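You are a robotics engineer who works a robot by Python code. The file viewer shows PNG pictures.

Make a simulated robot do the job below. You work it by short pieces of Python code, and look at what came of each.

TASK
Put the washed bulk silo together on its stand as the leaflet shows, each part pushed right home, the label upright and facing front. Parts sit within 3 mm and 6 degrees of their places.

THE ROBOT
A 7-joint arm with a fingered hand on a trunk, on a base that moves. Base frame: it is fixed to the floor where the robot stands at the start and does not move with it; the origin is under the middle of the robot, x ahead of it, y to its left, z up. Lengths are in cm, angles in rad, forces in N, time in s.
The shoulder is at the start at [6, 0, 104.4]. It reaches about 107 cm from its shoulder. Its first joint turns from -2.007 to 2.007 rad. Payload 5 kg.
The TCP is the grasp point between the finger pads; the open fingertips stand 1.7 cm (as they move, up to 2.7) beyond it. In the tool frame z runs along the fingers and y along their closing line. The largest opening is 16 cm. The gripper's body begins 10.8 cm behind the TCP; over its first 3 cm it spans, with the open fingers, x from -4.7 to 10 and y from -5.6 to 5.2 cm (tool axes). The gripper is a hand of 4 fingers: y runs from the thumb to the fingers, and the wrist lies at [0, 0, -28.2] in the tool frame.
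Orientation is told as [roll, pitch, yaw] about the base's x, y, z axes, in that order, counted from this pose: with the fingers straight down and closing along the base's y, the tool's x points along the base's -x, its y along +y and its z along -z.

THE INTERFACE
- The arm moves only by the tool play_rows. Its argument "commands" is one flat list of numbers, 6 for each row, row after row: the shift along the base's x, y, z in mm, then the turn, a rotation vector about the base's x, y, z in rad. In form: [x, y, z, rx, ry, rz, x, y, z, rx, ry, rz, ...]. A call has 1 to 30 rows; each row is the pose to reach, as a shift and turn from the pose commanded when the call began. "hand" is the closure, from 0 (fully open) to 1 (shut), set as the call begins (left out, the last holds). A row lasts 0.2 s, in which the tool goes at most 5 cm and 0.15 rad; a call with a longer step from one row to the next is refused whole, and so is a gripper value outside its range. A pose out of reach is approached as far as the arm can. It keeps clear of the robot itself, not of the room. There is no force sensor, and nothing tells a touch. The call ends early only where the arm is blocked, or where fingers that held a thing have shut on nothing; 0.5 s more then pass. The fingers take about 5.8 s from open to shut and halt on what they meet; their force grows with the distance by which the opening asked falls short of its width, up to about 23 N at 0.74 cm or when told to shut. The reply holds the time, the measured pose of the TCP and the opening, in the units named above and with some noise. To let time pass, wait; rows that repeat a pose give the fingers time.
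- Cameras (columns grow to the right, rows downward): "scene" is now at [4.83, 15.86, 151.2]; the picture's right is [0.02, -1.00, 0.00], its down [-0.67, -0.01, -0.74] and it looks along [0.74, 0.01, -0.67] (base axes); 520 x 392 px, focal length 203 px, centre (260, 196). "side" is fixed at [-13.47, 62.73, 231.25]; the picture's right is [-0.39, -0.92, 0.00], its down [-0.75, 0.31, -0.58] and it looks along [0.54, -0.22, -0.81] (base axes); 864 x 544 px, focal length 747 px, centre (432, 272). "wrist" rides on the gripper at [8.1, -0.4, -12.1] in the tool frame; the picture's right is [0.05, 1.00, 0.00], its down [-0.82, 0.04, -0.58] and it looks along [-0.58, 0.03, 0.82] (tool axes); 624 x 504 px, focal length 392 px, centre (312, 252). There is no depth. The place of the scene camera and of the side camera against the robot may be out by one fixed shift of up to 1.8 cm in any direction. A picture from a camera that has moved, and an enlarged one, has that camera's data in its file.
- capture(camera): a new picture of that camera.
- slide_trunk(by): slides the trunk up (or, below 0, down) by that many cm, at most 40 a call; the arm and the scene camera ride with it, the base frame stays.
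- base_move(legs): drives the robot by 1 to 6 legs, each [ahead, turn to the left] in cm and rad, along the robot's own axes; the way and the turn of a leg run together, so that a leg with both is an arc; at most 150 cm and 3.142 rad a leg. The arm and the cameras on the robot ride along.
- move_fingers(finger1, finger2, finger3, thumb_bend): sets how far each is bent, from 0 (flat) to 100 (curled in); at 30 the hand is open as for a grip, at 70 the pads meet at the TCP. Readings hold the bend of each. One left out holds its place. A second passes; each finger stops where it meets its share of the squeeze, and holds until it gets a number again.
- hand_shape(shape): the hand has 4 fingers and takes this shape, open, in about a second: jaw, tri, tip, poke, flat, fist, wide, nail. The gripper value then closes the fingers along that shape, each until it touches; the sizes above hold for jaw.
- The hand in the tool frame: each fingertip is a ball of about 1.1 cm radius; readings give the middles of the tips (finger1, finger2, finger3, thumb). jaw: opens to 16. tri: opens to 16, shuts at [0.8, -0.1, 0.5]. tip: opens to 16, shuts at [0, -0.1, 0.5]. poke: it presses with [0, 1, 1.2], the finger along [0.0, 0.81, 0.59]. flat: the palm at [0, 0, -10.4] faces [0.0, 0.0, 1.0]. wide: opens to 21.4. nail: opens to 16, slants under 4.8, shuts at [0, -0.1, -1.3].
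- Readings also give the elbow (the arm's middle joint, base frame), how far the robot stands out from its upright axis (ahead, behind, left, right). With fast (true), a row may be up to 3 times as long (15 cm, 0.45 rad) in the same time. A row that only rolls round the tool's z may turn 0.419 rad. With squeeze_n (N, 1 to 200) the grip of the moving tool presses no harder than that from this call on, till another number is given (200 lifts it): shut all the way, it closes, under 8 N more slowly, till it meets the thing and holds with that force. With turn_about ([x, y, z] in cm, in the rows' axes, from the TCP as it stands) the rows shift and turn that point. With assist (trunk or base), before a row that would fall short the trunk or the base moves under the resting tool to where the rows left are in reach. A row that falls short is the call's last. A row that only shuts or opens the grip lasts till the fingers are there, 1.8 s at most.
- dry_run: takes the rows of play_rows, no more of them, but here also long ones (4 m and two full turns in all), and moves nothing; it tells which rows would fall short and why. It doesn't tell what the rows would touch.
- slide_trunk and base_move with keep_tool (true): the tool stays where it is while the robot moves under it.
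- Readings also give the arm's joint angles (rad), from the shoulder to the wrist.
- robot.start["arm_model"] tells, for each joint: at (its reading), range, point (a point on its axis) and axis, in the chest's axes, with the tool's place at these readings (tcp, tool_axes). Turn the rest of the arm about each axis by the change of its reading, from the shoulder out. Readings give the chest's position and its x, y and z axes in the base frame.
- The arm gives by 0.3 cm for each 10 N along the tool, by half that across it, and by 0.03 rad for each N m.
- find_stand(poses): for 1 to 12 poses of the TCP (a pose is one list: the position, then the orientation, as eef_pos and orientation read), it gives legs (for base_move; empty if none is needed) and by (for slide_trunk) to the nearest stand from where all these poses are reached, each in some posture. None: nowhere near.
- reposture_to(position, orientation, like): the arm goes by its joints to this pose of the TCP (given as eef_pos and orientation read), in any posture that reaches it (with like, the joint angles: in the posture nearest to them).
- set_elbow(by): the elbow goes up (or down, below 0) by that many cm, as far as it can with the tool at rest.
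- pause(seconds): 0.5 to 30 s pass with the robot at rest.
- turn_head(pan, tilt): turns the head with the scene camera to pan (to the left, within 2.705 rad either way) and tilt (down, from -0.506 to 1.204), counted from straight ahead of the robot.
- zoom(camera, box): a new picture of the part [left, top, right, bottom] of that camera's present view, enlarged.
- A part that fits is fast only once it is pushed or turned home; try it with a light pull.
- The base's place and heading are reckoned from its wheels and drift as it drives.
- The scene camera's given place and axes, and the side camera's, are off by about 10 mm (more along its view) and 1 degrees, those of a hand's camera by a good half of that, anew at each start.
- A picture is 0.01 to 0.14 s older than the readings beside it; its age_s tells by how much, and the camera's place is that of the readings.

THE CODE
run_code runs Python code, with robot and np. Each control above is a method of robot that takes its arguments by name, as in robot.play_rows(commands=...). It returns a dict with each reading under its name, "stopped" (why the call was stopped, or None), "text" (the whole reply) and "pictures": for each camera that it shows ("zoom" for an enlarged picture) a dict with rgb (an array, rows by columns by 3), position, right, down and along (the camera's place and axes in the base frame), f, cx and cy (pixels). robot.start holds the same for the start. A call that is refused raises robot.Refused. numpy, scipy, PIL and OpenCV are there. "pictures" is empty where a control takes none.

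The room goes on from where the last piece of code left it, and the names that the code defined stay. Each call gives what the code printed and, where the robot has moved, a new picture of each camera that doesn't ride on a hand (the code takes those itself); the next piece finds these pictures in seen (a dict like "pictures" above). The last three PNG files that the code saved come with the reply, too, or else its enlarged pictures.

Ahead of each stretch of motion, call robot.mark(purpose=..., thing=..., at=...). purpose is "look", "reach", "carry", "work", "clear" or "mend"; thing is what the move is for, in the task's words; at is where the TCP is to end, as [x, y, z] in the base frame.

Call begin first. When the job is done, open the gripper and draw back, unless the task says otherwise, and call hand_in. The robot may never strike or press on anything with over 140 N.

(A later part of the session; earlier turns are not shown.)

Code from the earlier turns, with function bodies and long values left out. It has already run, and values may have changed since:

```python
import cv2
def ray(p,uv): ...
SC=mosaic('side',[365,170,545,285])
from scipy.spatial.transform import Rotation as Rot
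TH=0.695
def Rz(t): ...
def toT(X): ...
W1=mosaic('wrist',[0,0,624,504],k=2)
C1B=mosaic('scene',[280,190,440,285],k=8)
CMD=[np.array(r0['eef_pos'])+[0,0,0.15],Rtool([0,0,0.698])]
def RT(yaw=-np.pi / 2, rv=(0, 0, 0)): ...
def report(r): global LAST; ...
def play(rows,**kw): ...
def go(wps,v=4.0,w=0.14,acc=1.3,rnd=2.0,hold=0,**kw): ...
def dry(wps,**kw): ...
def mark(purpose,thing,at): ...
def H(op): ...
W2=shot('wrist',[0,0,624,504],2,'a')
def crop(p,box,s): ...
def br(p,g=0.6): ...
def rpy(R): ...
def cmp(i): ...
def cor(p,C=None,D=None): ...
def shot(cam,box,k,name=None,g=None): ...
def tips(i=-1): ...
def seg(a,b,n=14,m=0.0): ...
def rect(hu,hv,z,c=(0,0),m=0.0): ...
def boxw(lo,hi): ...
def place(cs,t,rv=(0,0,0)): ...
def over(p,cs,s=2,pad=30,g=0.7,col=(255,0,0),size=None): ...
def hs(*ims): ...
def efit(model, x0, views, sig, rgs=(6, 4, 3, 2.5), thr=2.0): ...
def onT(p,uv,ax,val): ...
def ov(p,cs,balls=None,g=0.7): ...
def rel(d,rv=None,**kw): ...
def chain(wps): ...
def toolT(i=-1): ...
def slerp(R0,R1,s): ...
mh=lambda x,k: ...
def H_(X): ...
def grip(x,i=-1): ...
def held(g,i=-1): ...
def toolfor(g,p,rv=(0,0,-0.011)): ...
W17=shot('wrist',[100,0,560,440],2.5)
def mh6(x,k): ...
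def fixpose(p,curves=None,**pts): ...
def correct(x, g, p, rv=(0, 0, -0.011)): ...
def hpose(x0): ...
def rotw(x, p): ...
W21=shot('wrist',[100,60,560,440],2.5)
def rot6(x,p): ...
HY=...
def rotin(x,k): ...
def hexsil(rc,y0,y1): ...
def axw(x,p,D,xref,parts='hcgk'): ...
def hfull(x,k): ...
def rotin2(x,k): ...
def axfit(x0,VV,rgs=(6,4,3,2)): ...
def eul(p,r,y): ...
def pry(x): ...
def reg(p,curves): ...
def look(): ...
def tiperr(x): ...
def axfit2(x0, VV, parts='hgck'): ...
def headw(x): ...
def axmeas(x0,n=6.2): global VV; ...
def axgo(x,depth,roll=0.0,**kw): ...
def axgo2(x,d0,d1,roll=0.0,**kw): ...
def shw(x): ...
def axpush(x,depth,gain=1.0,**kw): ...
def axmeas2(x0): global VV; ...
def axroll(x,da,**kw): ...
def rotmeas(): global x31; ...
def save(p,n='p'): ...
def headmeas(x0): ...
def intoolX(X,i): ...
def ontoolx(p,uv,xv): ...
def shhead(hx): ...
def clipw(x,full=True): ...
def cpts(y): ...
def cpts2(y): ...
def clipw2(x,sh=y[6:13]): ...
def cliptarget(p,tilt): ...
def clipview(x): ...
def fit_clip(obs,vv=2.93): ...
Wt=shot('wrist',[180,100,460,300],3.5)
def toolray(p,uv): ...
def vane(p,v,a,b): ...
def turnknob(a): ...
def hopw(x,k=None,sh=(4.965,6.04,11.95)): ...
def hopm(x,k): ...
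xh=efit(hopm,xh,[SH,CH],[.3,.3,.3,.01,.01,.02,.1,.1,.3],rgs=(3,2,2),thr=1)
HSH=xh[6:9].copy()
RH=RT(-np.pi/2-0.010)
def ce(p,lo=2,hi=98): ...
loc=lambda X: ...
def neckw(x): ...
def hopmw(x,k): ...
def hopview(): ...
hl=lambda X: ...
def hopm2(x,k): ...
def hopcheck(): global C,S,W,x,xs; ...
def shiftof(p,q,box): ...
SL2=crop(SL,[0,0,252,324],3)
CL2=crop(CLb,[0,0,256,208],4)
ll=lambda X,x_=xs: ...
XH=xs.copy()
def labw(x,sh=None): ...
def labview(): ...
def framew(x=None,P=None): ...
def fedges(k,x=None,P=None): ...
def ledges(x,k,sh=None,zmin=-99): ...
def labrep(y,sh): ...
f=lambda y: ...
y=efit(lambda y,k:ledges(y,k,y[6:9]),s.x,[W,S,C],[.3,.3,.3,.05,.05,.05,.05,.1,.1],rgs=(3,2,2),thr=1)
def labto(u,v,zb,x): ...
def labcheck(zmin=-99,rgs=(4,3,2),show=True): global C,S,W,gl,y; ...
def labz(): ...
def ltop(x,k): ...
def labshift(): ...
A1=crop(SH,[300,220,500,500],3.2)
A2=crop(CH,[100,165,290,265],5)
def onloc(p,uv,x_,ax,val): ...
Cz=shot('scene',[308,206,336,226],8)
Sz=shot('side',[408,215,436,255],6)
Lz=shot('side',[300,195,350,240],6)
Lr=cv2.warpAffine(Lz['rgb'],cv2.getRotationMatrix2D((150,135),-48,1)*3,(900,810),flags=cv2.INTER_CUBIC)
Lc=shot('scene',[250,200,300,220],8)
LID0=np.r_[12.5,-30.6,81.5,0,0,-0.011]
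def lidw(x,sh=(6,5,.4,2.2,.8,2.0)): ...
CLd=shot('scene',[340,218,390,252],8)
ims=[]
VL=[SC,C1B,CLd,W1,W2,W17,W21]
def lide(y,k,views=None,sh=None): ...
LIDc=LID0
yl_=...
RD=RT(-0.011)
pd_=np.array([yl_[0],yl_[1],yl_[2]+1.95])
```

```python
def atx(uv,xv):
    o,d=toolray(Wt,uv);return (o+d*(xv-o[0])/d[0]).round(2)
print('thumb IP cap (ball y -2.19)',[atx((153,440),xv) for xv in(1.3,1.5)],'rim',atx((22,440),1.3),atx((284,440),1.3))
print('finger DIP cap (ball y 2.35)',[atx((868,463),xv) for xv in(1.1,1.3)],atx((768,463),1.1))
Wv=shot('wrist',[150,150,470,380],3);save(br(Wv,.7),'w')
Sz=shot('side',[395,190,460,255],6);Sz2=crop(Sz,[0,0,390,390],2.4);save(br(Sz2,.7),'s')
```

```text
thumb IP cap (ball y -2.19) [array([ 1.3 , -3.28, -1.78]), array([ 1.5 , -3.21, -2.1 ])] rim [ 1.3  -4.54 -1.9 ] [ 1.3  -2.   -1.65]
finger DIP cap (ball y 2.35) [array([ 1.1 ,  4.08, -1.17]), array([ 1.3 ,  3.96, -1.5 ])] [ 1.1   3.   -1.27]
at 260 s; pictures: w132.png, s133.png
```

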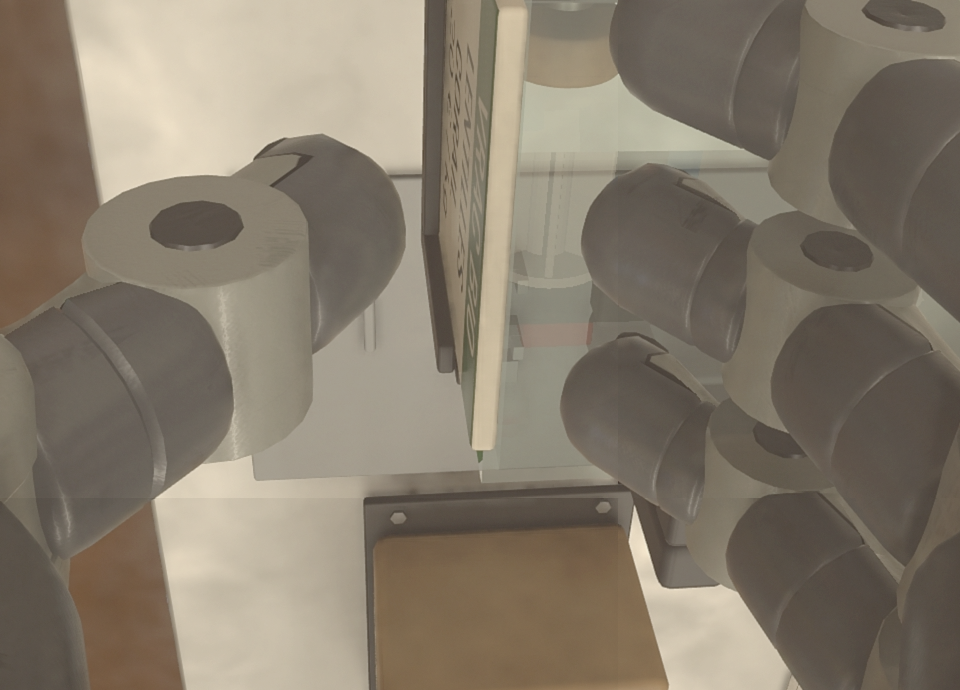

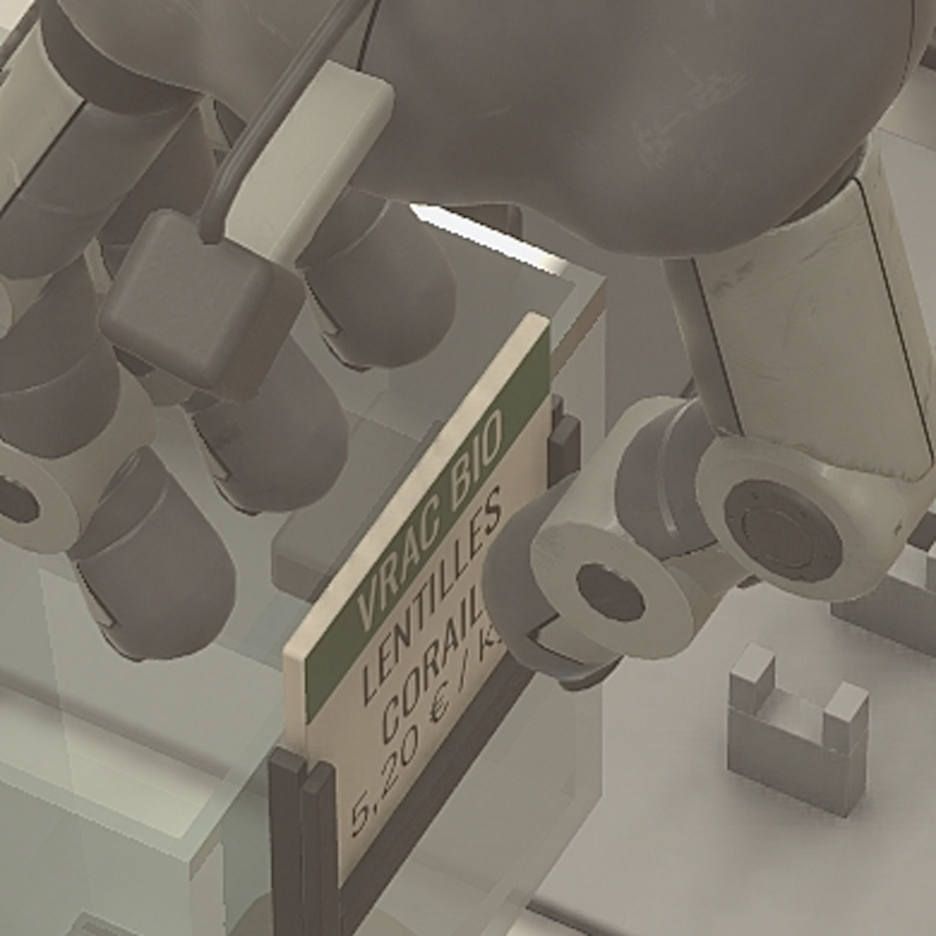

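```python
DSH=np.array([5.97,4.99,.3,2.03,.67,1.85])
RD=RT(0.004,(0.07,0,0));pd_=np.array([yl_[0],yl_[1]+0.03,83.58])
mark('reach','lid',pd_)
c0=toT(CMD[0])
wps=[(c0+(0,0,6.5),CMD[1]),((8,-24,120.5),slerp(CMD[1],RD,.6)),((pd_[0],pd_[1],105),RD),(pd_+(0,0,4),RD)];dry(wps,v=3.6,acc=0.8,rnd=1.5)
go(wps,v=3.6,acc=0.8,rnd=1.5,hand=H(3.2))
print([toT(t) for t in tips()],toolT()[0])
W=shot('wrist',[100,40,540,400],2.2);save(ov(W,lidw(yl_,DSH),balls=[0,1,2,3]),'w')
```

```text
28 every row is in reach
fingertips at the last pose, as now bent (base frame): [[104.1, 13.1, 86.8], [104.7, 16.1, 87.0], [105.3, 19.0, 87.1], [109.4, 15.2, 87.0]]
stop None | T [ 12.369 -30.531  87.57 ] cmd [ 12.415 -30.599  87.58 ] rot err [ 0.059 -0.045  1.384] open 3.06 clock 265.9
  tips [[3.05, 2.58, 0.67], [0.05, 2.67, 0.56], [-3.02, 2.68, 0.74], [-0.01, -2.87, 0.32]] bend [62.0, 62.0, 62.0, 62.0] q [0.918, 1.218, 0.866, 1.051, -1.213, 1.443, -2.831] chest z 116.45
[array([  8.656, -32.098,  86.931]), array([  9.906, -29.385,  87.241]), array([ 11.253, -26.62 ,  87.262]), array([ 14.903, -31.788,  87.183])] [ 12.333 -30.561  87.657]
at 266 s; pictures: scene, side, w134.png
```

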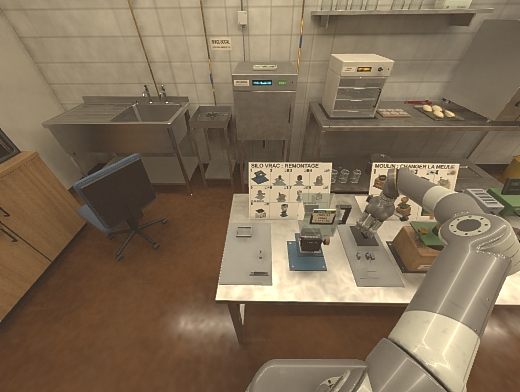

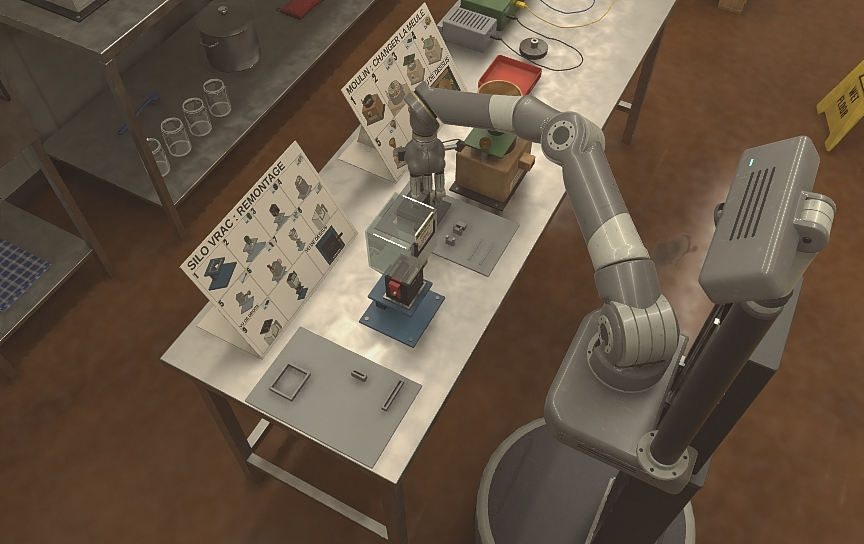

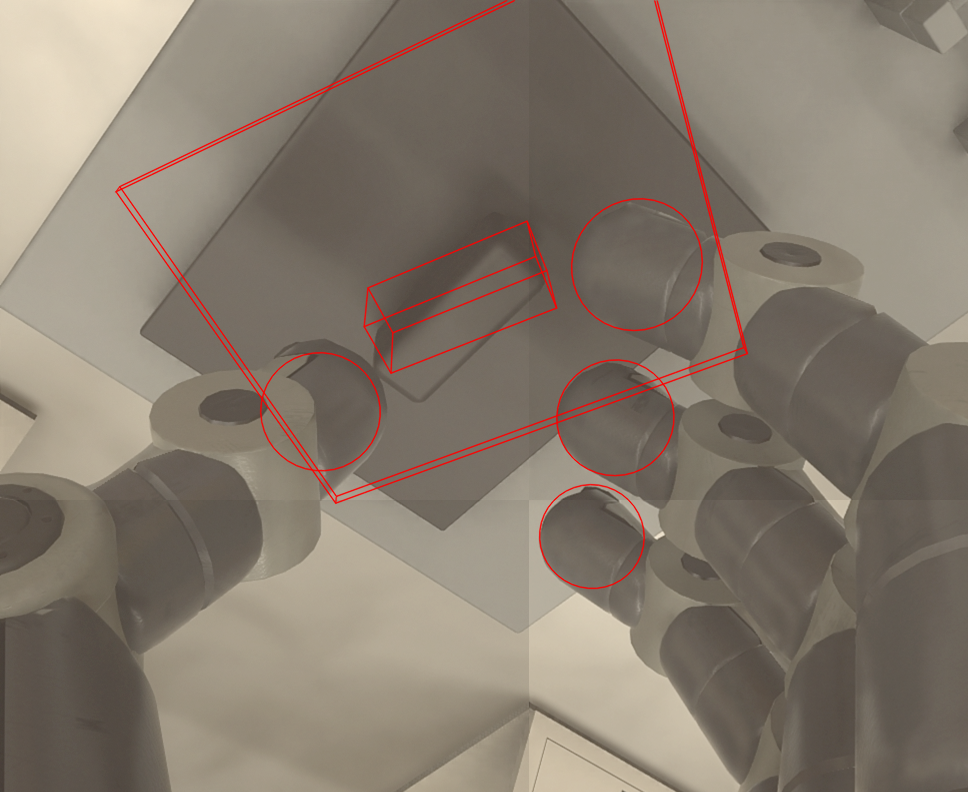

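```python
print(LAST['text'])
RD=np.diag([-1.,1,-1])
cmp(-1);print('elbow',toT(np.array(LAST['elbow'])),'cmd rpy',rpy(CMD[1]))
S=shot('side',[380,60,620,260],4.5);save(br(S,.8),'s')
C=shot('scene',[335,155,520,290],5.5);save(br(C,.8),'c')
```

```text
clock: 265.9
eef_pos: [106.96, 15.67, 87.57]
orientation: [0.055, -0.041, 1.383]
opening: 3.06
shape: jaw
bend: [62.0, 62.0, 62.0, 62.0]
fingertips: [[3.05, 2.58, 0.67], [0.05, 2.67, 0.56], [-3.02, 2.68, 0.74], [-0.01, -2.87, 0.32]]
joint angles: [0.918, 1.218, 0.866, 1.051, -1.213, 1.443, -2.831]
elbow: [74.8, -3.36, 127.39]
joints allow a turn about the tool's z of: [6.283, -0.175]
trunk travel left (down, up): [-77.3, 21.7]
robot x, y, heading: [33.03, -2.35, 0.699]
stands out: [74.3, 30.2, 34.5, 42.7]
chest position: [33.39, -2.0, 116.45]
chest axes: [[0.7665, 0.6422, -0.0001], [-0.6422, 0.7665, 0.0002], [0.0002, -0.0001, 1.0]]
head pan, tilt: [0.019, 0.733]
-1 read [ 12.369 -30.531  87.57 ] [0.055, -0.041, 0.688]
-1 cam  [ 12.151 -30.606  87.582] [0.0525, -0.0414, 0.6896]
-1 fk   [ 12.487 -30.549  87.689] [0.054, -0.0428, 0.6894]
[33.39, -2.0, 116.45] [[0.7665, 0.6422, -0.0001], [-0.6422, 0.7665, 0.0002], [0.0002, -0.0001, 1.0]]
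elbow [-24.518 -24.553 127.39 ] cmd rpy [ 0.054 -0.044  0.687]
at 266 s; pictures: s135.png, c136.png
```

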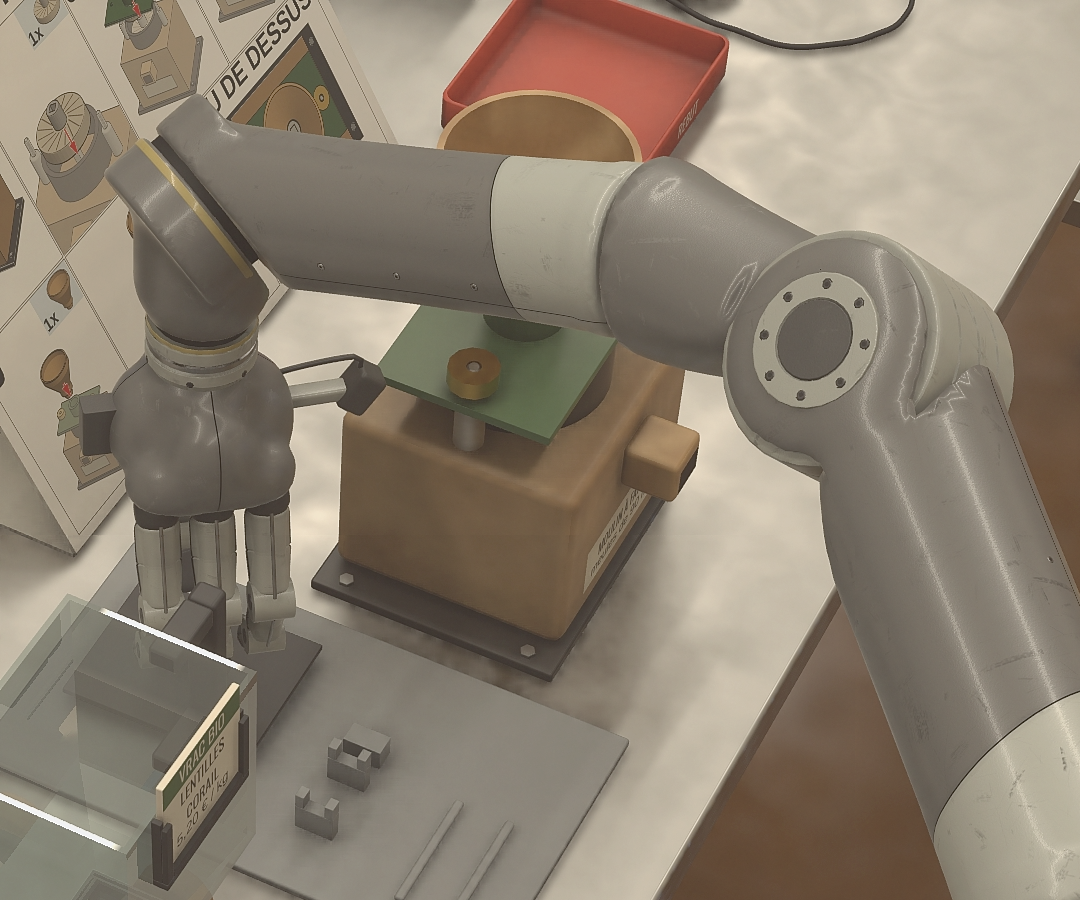

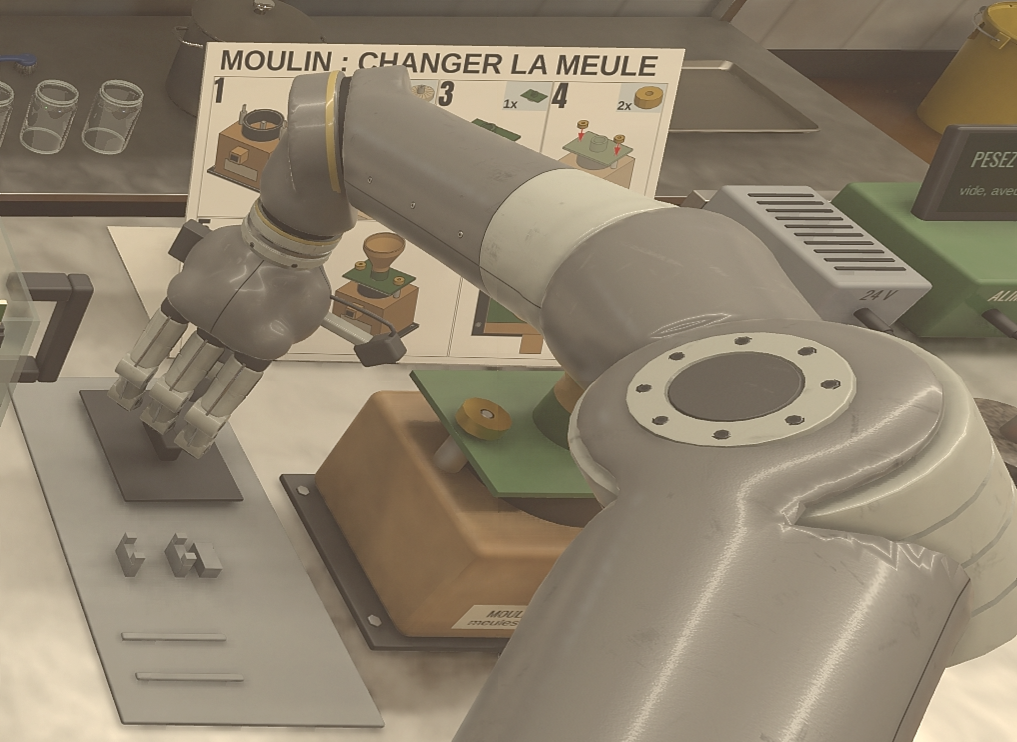

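```python
RLID=RT(0.004,(0.07,0,0));print(rpy(RLID))
wps=[(pd_+(0,0,2.7),RLID)];dry(wps,w=0.12)
go(wps,w=0.12)
print([toT(t) for t in tips()],toolT()[0]);cmp(-1)
W=shot('wrist',[100,40,540,400],2.2);save(ov(W,lidw(yl_,DSH),balls=[0,1,2,3]),'w')
```

```text
[ 0.07  -0.     0.004]
9 every row is in reach
fingertips at the last pose, as now bent (base frame): [[103.0, 15.7, 85.7], [105.2, 17.7, 85.8], [107.5, 19.7, 85.7], [108.8, 13.4, 85.6]]
stop None | T [ 12.36  -30.589  86.2  ] cmd [ 12.415 -30.599  86.28 ] rot err [ 0.003 -0.001  0.   ] open 3.06 clock 267.9
  tips [[3.05, 2.58, 0.67], [0.05, 2.67, 0.56], [-3.02, 2.68, 0.74], [-0.01, -2.87, 0.32]] bend [62.0, 62.0, 62.0, 62.0] q [0.895, 1.218, 0.805, 1.044, -1.147, 1.4, -2.152] chest z 116.41
[array([  9.332, -28.003,  85.774]), array([ 12.332, -27.911,  85.892]), array([ 15.402, -27.877,  85.716]), array([ 12.411, -33.454,  85.735])] [ 12.391 -30.614  86.26 ]
-1 read [ 12.36  -30.589  86.2  ] [0.073, -0.001, 0.004]
-1 cam  [ 12.28  -30.613  86.15 ] [0.0704, -0.0013, 0.003]
-1 fk   [ 12.542 -30.63   86.296] [0.0714, 0.0001, 0.0033]
[33.4, -2.0, 116.41] [[0.7666, 0.6422, -0.0002], [-0.6422, 0.7666, 0.0002], [0.0003, -0.0001, 1.0]]
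at 268 s; pictures: scene, side, w137.png
```

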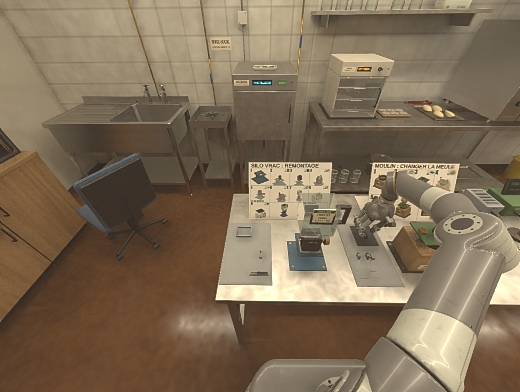

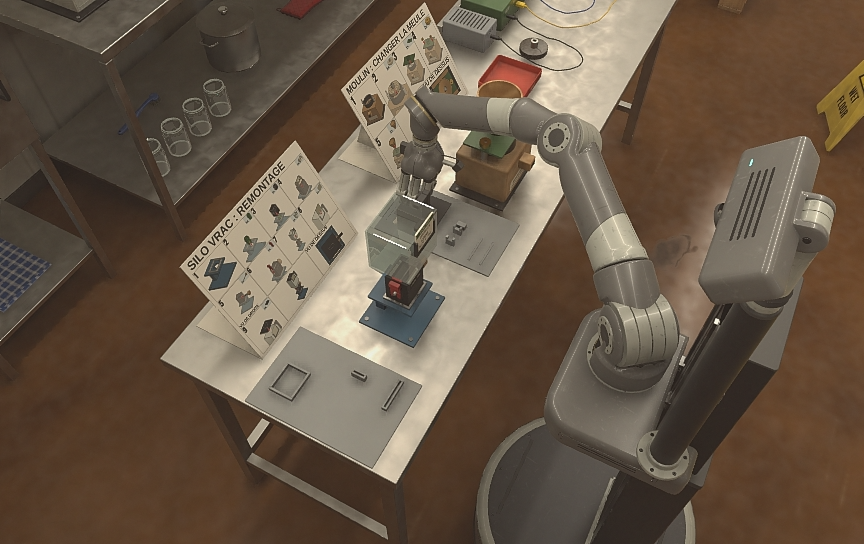

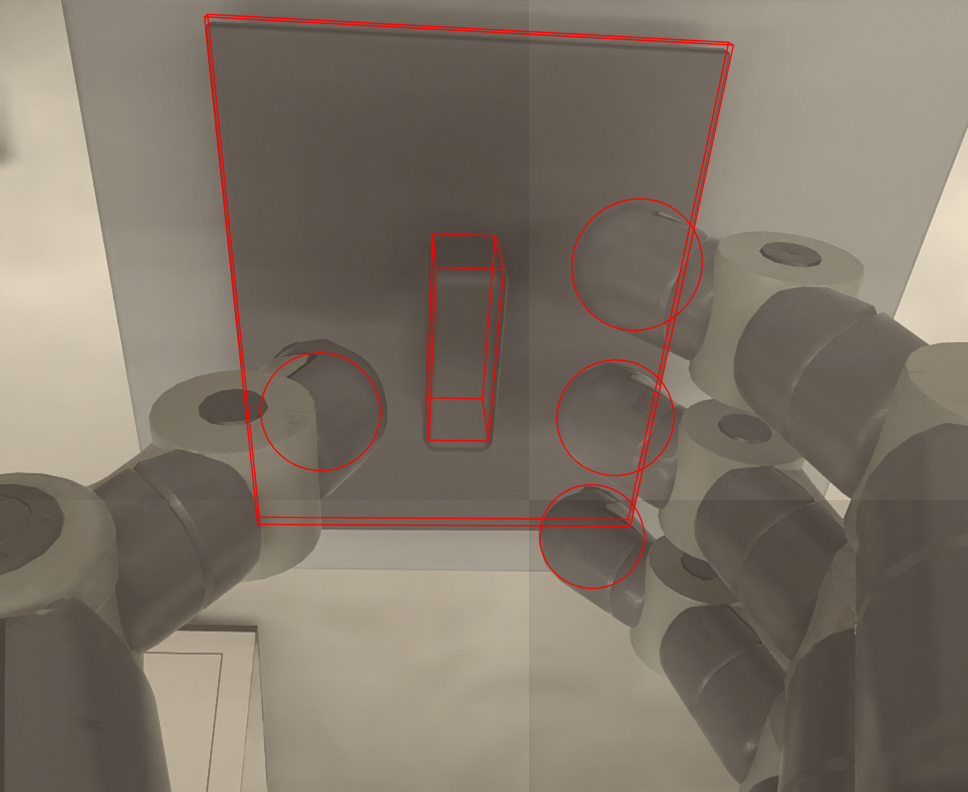

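```python
def lidp(y,k): return place(rect(5.97,4.99,0,m=.1),y[:3],y[3:6])
xd=efit(lidp,yl_[:6]+[.12,0,0,0,0,0],[W],[.3,.3,.05,.002,.002,.01],rgs=(5,3,2),thr=1)
d=np.array([xd[0],xd[1]+0.05,xd[2]+1.9])-toolT()[0];print(d)
rel(d,v=1.2,acc=0.5,hand=H(2.5))
print([toT(t) for t in tips()],toolT()[0])
W=shot('wrist',[150,40,500,360],2.6);C=shot('scene',[345,215,395,252],8);save(hs(ov(W,lidw(xd,DSH),balls=[0,1,2,3]),br(crop(C,[0,0,400,296],2.3),.6)),'w')
```

```text
fit [ 12.504 -30.645  81.748   0.004  -0.007   0.004] [(42, 0.25)]
[ 0.113  0.019 -2.612]
stop None | T [ 12.492 -30.634  83.7  ] cmd [ 12.528 -30.58   83.668] rot err [ 0.001  0.001 -0.001] open 2.46 clock 269.4
  tips [[3.09, 2.26, 0.56], [-0.06, 2.27, 0.55], [-3.07, 2.31, 0.56], [0.02, -2.37, 0.38]] bend [64.0, 64.0, 64.0, 64.0] q [0.883, 1.255, 0.789, 1.035, -1.147, 1.361, -2.135] chest z 116.42
[array([  9.41 , -28.256,  83.306]), array([ 12.56 , -28.235,  83.315]), array([ 15.57 , -28.184,  83.307]), array([ 12.497, -32.876,  83.165])] [ 12.509 -30.538  83.708]
at 269 s; pictures: scene, side, w138.png
```

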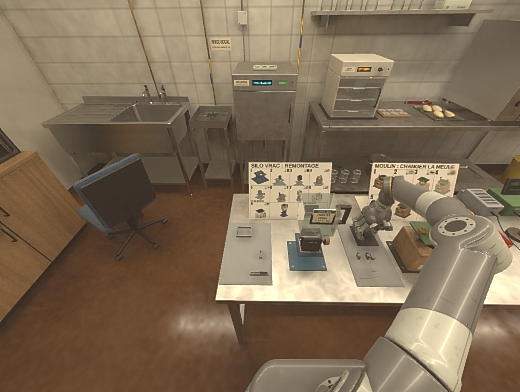

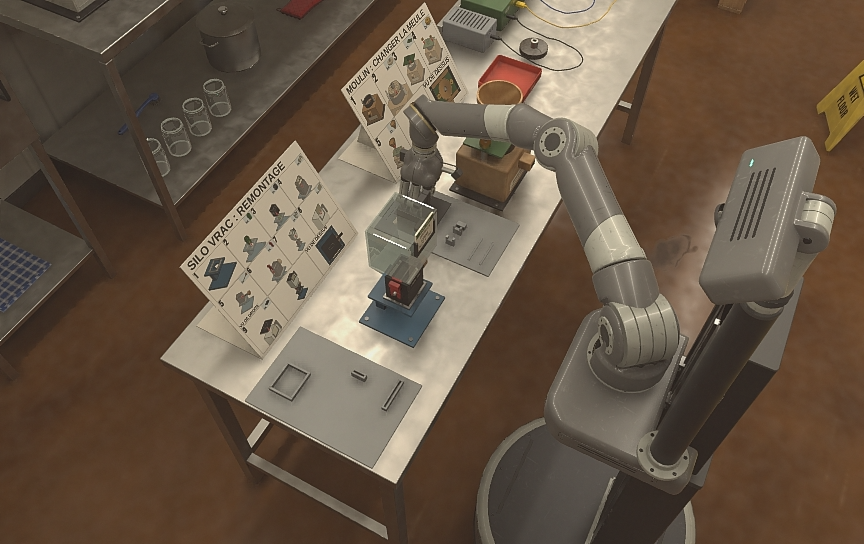

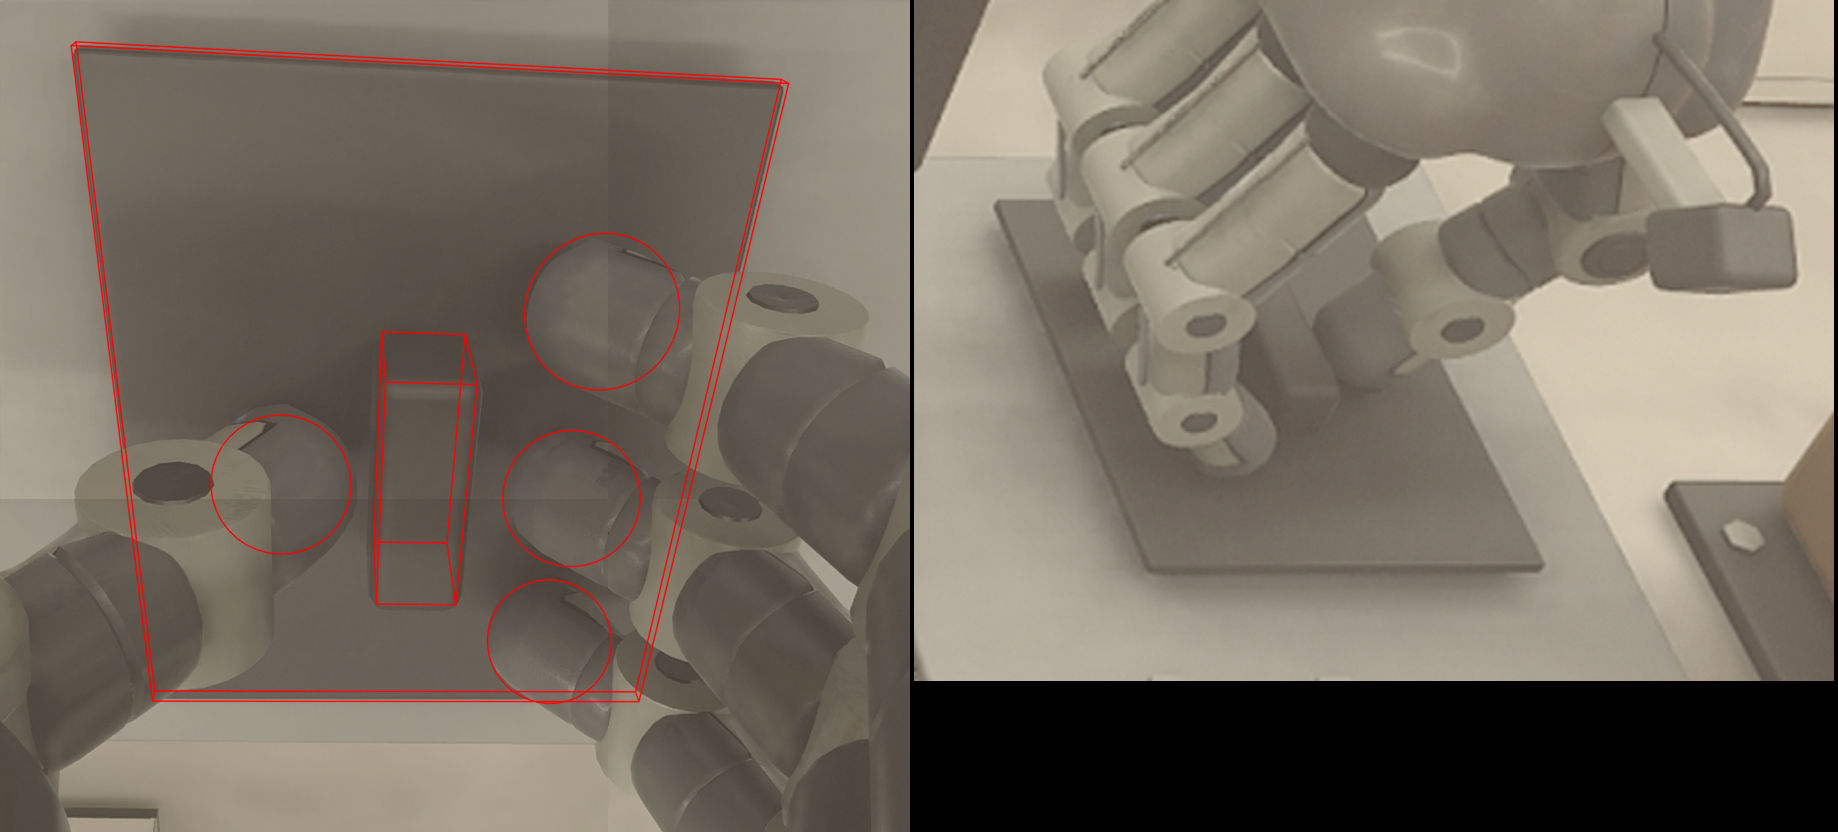

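```python
rel((0.03,-0.03,-0.27),v=0.4,acc=0.4)
play(np.zeros(6),hand=1.0,squeeze_n=12)
print([toT(t) for t in tips()],toolT()[0])
Wa=shot('wrist',[150,40,500,360],2.6)
mark('carry','lid',(1.3,-1.0,116.5))
rel((0,0,2.0),v=0.8,acc=0.3)
print([toT(t) for t in tips()],toolT()[0])
W=shot('wrist',[150,40,500,360],2.6);save(hs(ov(Wa,lidw(xd,DSH)),br(W,.7)),'w')
```

```text
stop None | T [ 12.505 -30.697  83.66 ] cmd [ 12.558 -30.61   83.398] rot err [-0.005  0.     0.   ] open 2.47 clock 270.3
  tips [[3.09, 2.26, 0.56], [-0.06, 2.27, 0.55], [-3.07, 2.31, 0.56], [-0.02, -2.35, 0.31]] bend [64.0, 64.0, 64.0, 64.0] q [0.883, 1.255, 0.787, 1.031, -1.148, 1.36, -2.135] chest z 116.41
stop None | T [ 12.525 -30.766  83.62 ] cmd [ 12.558 -30.61   83.398] rot err [-0.008 -0.003 -0.001] open 0.87 clock 272.0
  tips [[2.94, 1.2, 0.57], [0.06, 1.86, 0.56], [-3.03, 1.2, 0.63], [0.03, -1.56, 0.44]] bend [69.0, 66.0, 69.0, 68.0] q [0.883, 1.255, 0.787, 1.031, -1.148, 1.36, -2.136] chest z 116.23
[array([  9.468, -29.543,  83.128]), array([ 12.346, -28.876,  83.185]), array([ 15.438, -29.521,  83.079]), array([ 12.387, -32.297,  83.09 ])] [ 12.411 -30.768  83.627]
stop None | T [ 12.41  -30.592  85.25 ] cmd [ 12.558 -30.61   85.398] rot err [-0.001  0.     0.002] open 0.83 clock 273.5
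  tips [[2.94, 1.2, 0.57], [0.06, 1.86, 0.56], [-3.03, 1.2, 0.63], [0.03, -1.56, 0.44]] bend [69.0, 66.0, 69.0, 68.0] q [0.887, 1.229, 0.789, 1.038, -1.136, 1.382, -2.15] chest z 116.36
[array([  9.383, -29.419,  84.781]), array([ 12.26 , -28.748,  84.839]), array([ 15.353, -29.388,  84.725]), array([ 12.306, -32.168,  84.72 ])] [ 12.329 -30.643  85.268]
at 274 s; pictures: scene, side, w139.png
```

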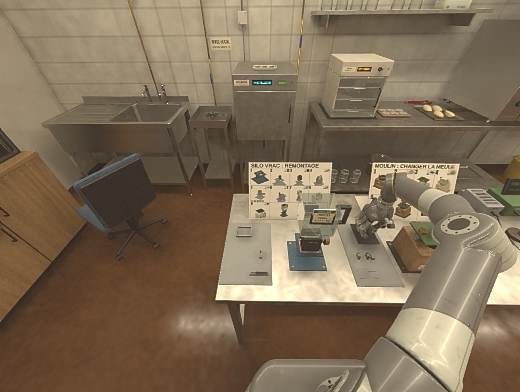

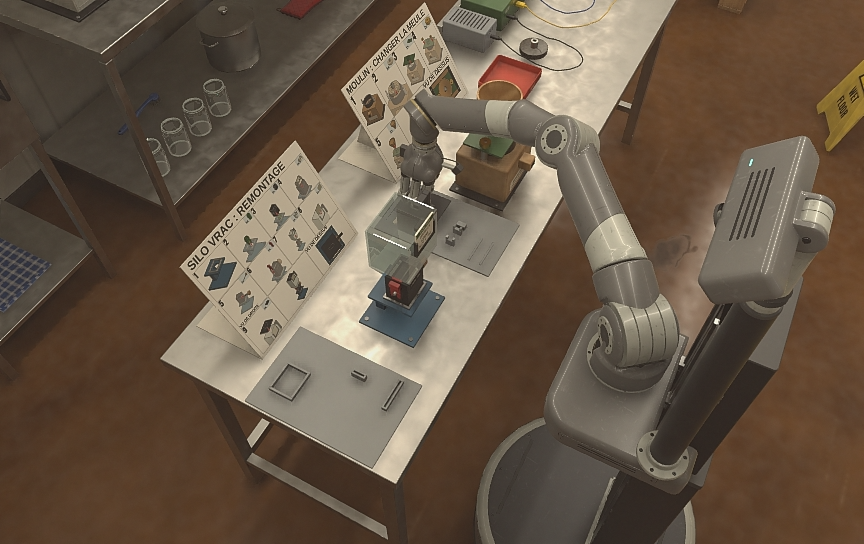

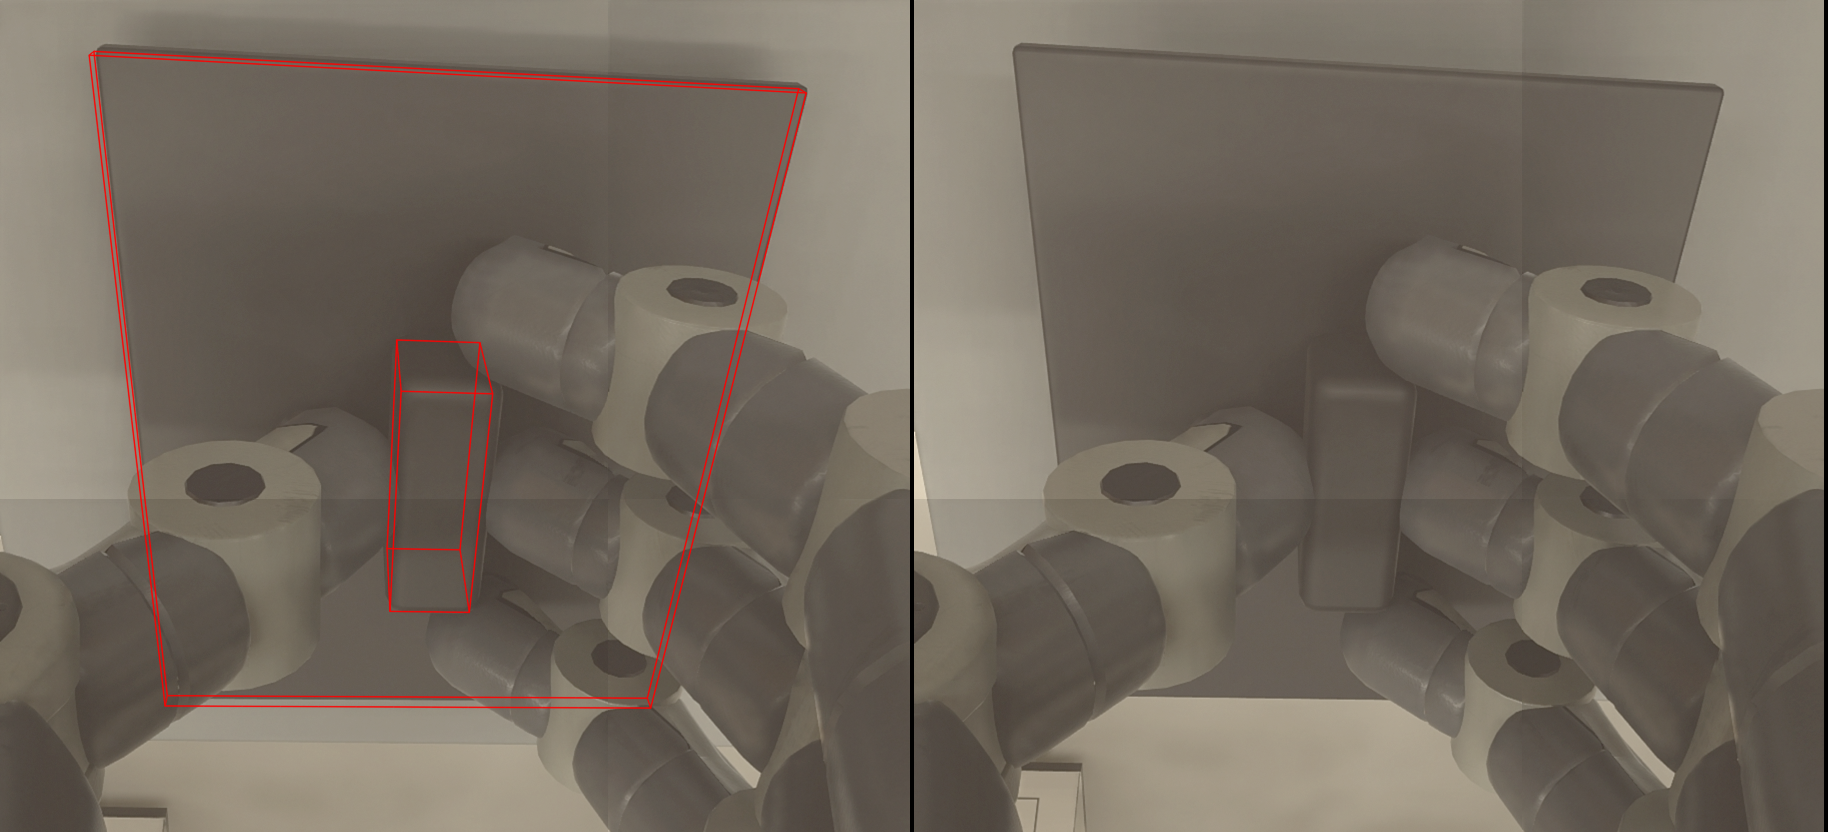

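```python
def lidw_e(y,k=0):
    a,b=5.97,4.99
    return place([seg((-a,-b+.4,-.3),(-a,b-.4,-.3)),seg((-a+.4,-b,0),(-.8,-b,0)),seg((-a+.4,b,0),(-3.5,b,0)),seg((a,-3.6,0),(a,0,0))],y[:3],y[3:6])
x=np.r_[xd[:3]+toolT()[0]-toolT(-2)[0]+[-.1,.05,0],xd[3:]]
x=efit(lidw_e,x,[W],[.2,.2,.1,.01,.01,.02],rgs=(6,4,3,2),thr=1);gd=grip(x);print(gd)
def lidto(u,v,zt,x): return correct(x,gd,XH[:3]+Rz(HY)@np.array([u,v,zt]),(0,0,HY-np.pi/2))
wp=lidto(0.7,0,3.0,x);print(wp[0],rpy(wp[1]))
wps=[((12.5,-30.5,102),CMD[1]),((9,-21,121.5),slerp(CMD[1],wp[1],.55)),(wp[0]+(1,-3,2.5),wp[1]),wp];dry(wps,v=2.8,acc=0.5,rnd=1.8)
```

```text
fit [ 12.348 -30.432  83.253   0.016  -0.001   0.001] [(56, 0.03)]
(array([-0.019,  0.07 ,  2.025]), array([[-1.   , -0.003,  0.001],
       [-0.003,  0.999,  0.054],
       [-0.001,  0.054, -0.999]]))
[  2.089  -0.98  119.532] [ 0.054  0.001 -1.586]
28 every row is in reach
fingertips at the last pose, as now bent (base frame): [[79.1, 34.9, 118.9], [81.5, 32.9, 119.0], [82.9, 30.2, 118.9], [78.9, 30.8, 119.0]]
at 274 s; pictures: scene, side
```

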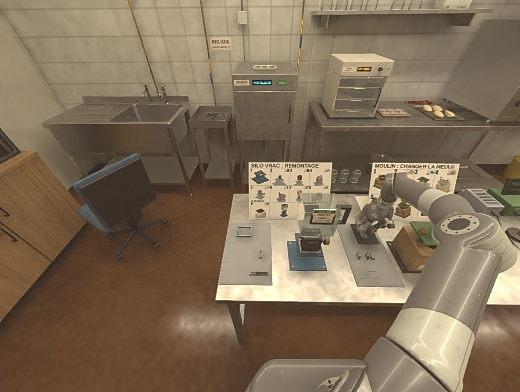

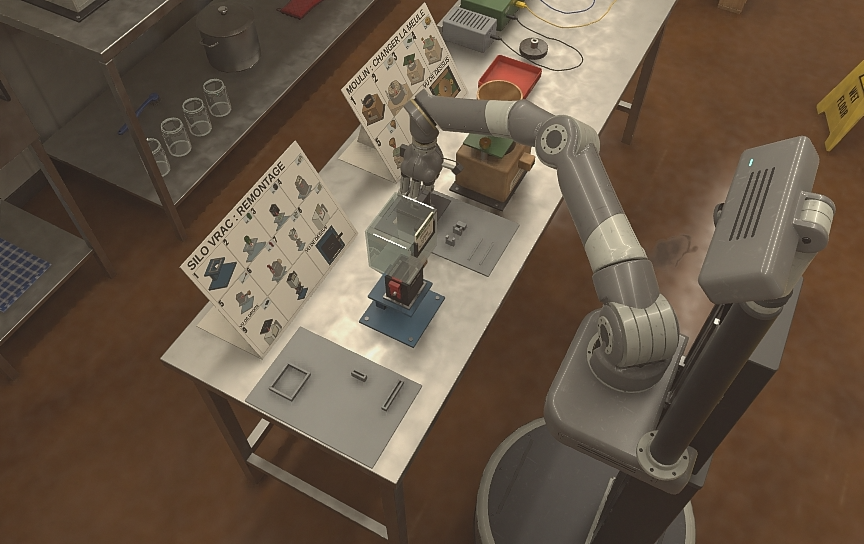

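```python
go(wps,v=2.8,acc=0.5,rnd=1.8)
def lidview(): return shot('wrist',[120,0,520,360],2.4),shot('side',[355,175,455,275],6),shot('scene',[295,185,360,235],8)
W,S,C=lidview();x=held(gd);print(x)
save(ov(W,lidw(x,DSH)+hopw(XH,sh=HSH)),'w');save(hs(br(crop(S,[0,0,600,600],1.4),.7),br(crop(C,[0,0,520,400],2),.7)),'s')
```

```text
stop None | T [  2.001  -0.898 119.49 ] cmd [  2.089  -0.98  119.532] rot err [-0.001 -0.001  0.007] open 0.78 clock 279.4
  tips [[2.94, 1.2, 0.57], [0.06, 1.86, 0.56], [-3.03, 1.2, 0.63], [0.03, -1.56, 0.44]] bend [69.0, 66.0, 69.0, 68.0] q [0.831, 0.278, 0.904, 1.635, -0.675, 1.524, -0.326] chest z 116.41
[  2.14   -0.978 117.46    0.001  -0.001  -1.582]
at 279 s; pictures: scene, side, w140.png, s141.png
```

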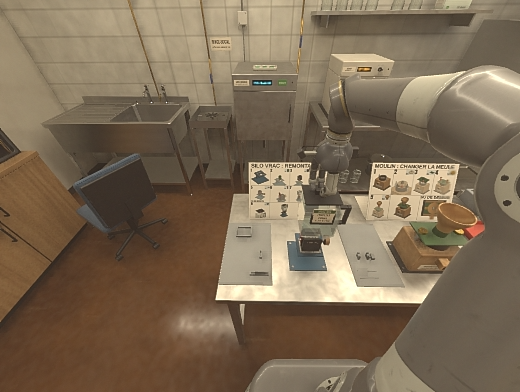

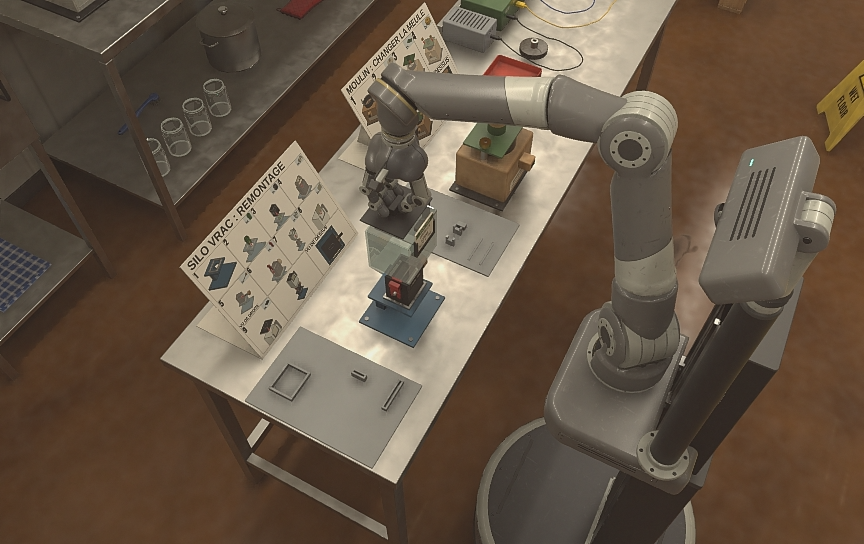

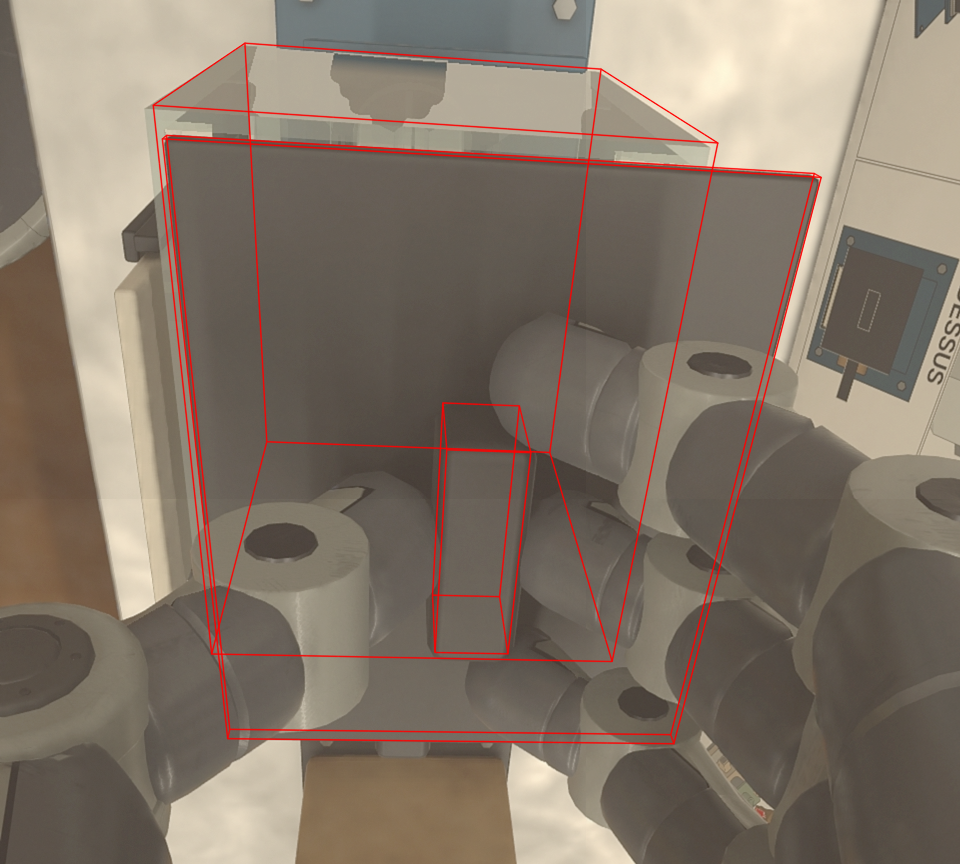

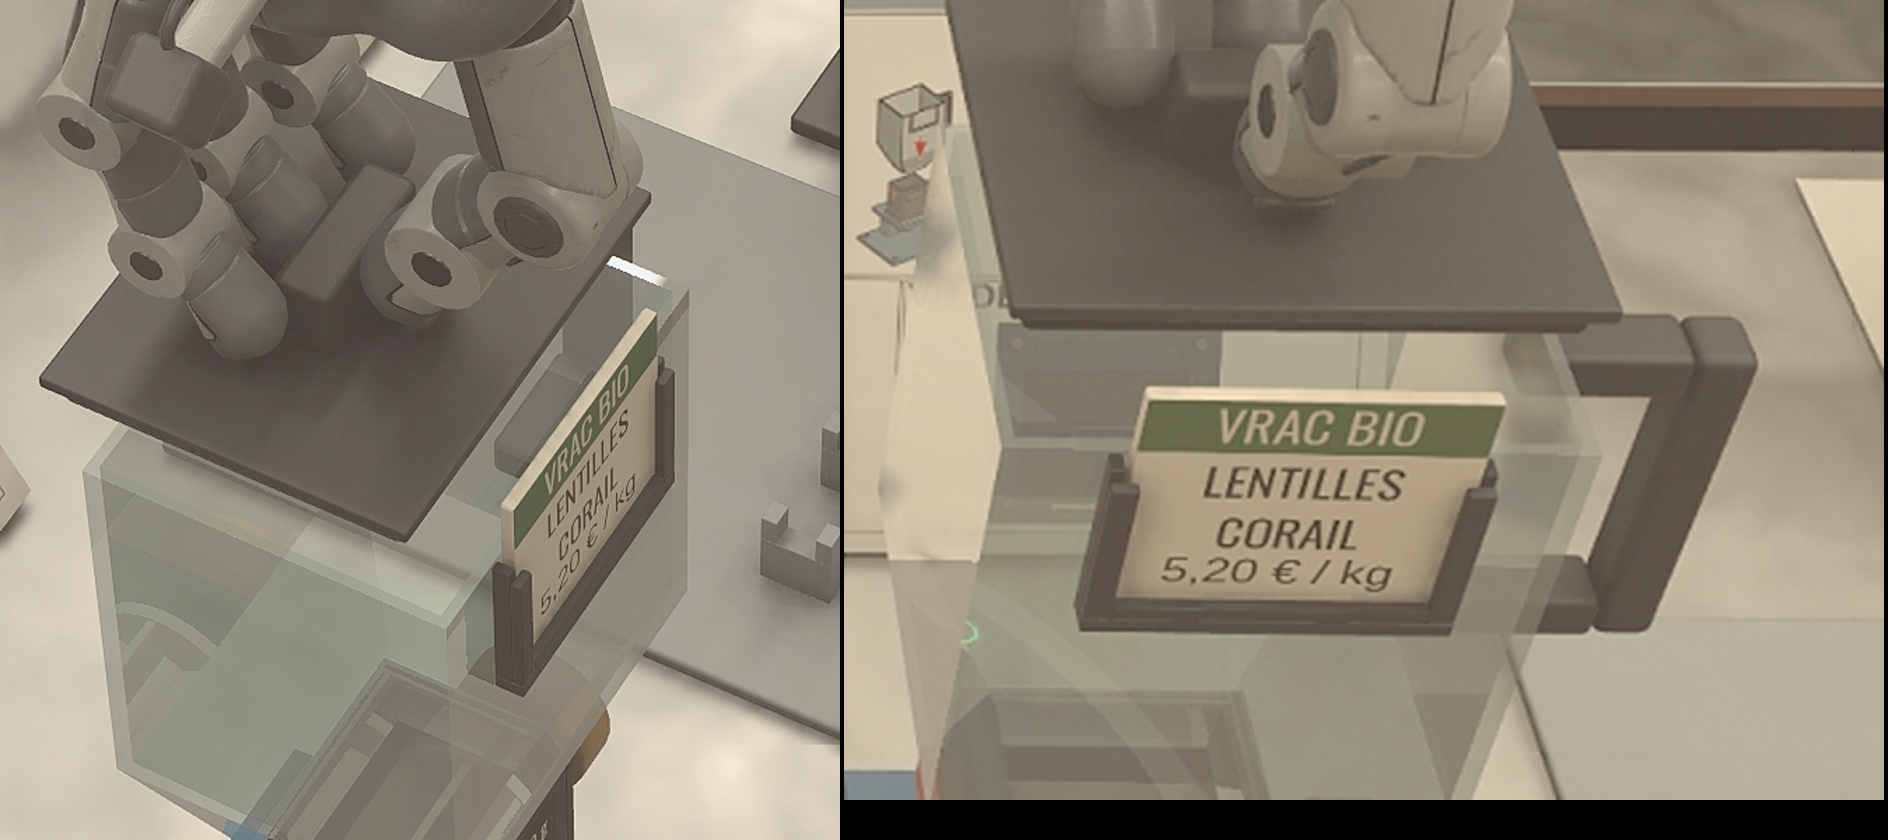

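```python
def hedges(k):
    a,b,h=HSH
    if k==0: cs=[seg((-a+.4,b,0),(a-.4,b,0)),seg((-a+.4,b,-h),(a-.4,b,-h)),seg((-a,b,-.5),(-a,b,-h+.5)),seg((a,b,-.5),(a,b,-h+.5))]
    if k==1: cs=[seg((a,b,-.8),(a,b,-h+.5)),seg((-a,-b,-.8),(-a,-b,-h+.5))]
    if k==2: cs=[]
    return place(cs,XH[:3],XH[3:6])+(fedges(k)[:3] if k else [])
def lid3(y,k):
    a,b,t=5.97,4.99,.3   # local x: to the right, local y: to the back
    if k==0: cs=[seg((-a,-b+.4,-t),(-a,b-.4,-t)),seg((-a+.4,-b,0),(-.8,-b,0)),seg((-a+.4,b,0),(-3.5,b,0)),seg((a,-3.6,0),(a,0,0))]
    if k==1: cs=[seg((-a,-b+.4,-t),(-a,b-.4,-t)),seg((-a+.4,-b,-t),(2,-b,-t)),seg((-a+.3,b,0),(-2.5,b,0)),seg((a,-b+.1,0),(a,-b+.5,0),4)]
    if k==2: cs=[seg((-a+.4,-b,0),(a-.4,-b,0)),seg((-a,-b+.4,-t),(-a,b-1,-t)),seg((a,-b+.3,0),(a,0,0))]
    return place(cs,y[:3],y[3:6])
def lidrep(y):
    P=place([np.array([[0,0,0.]])],y[:3],y[3:6])[0];print('lid',((P-XH[:3])@Rz(HY)).round(3).tolist(),(Rot.from_rotvec(y[3:6])*Rot.from_rotvec((0,0,HY-np.pi/2)).inv()).as_rotvec())
def lidcheck(new=True,x0=None):
    global W,S,C,y,gd
    if new: W,S,C=lidview()
    x=held(gd) if x0 is None else x0
    fixpose(W,hedges(0));reg(S,hedges(1));reg(C,hedges(2))
    if x0 is None: x=held(gd)
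    lidrep(x)
    y=efit(lid3,x,[W,S,C],[.3,.3,.3,.03,.03,.03],rgs=(4,3,2),thr=1);lidrep(y)
    save(hs(*[over(p,hedges(k)+lid3(y,k),size=620,pad=10) for k,p in enumerate((W,S,C))]),'o')
lidcheck(False)
```

```text
pose fix [ 0.062  0.127 -0.076  0.001  0.001  0.   ] rms 0.39
reg [0.272 2.09 ]
reg [-0.585  1.033]
lid [[0.928, 0.118, 3.0]] [ 0.001 -0.001  0.007]
fit [  2.284  -0.925 117.406  -0.013   0.011  -1.586] [(55, 0.28), (45, 0.73), (42, 0.37)]
lid [[0.943, 0.112, 3.023]] [-0.001  0.015  0.003]
at 279 s; pictures: o142.png
```

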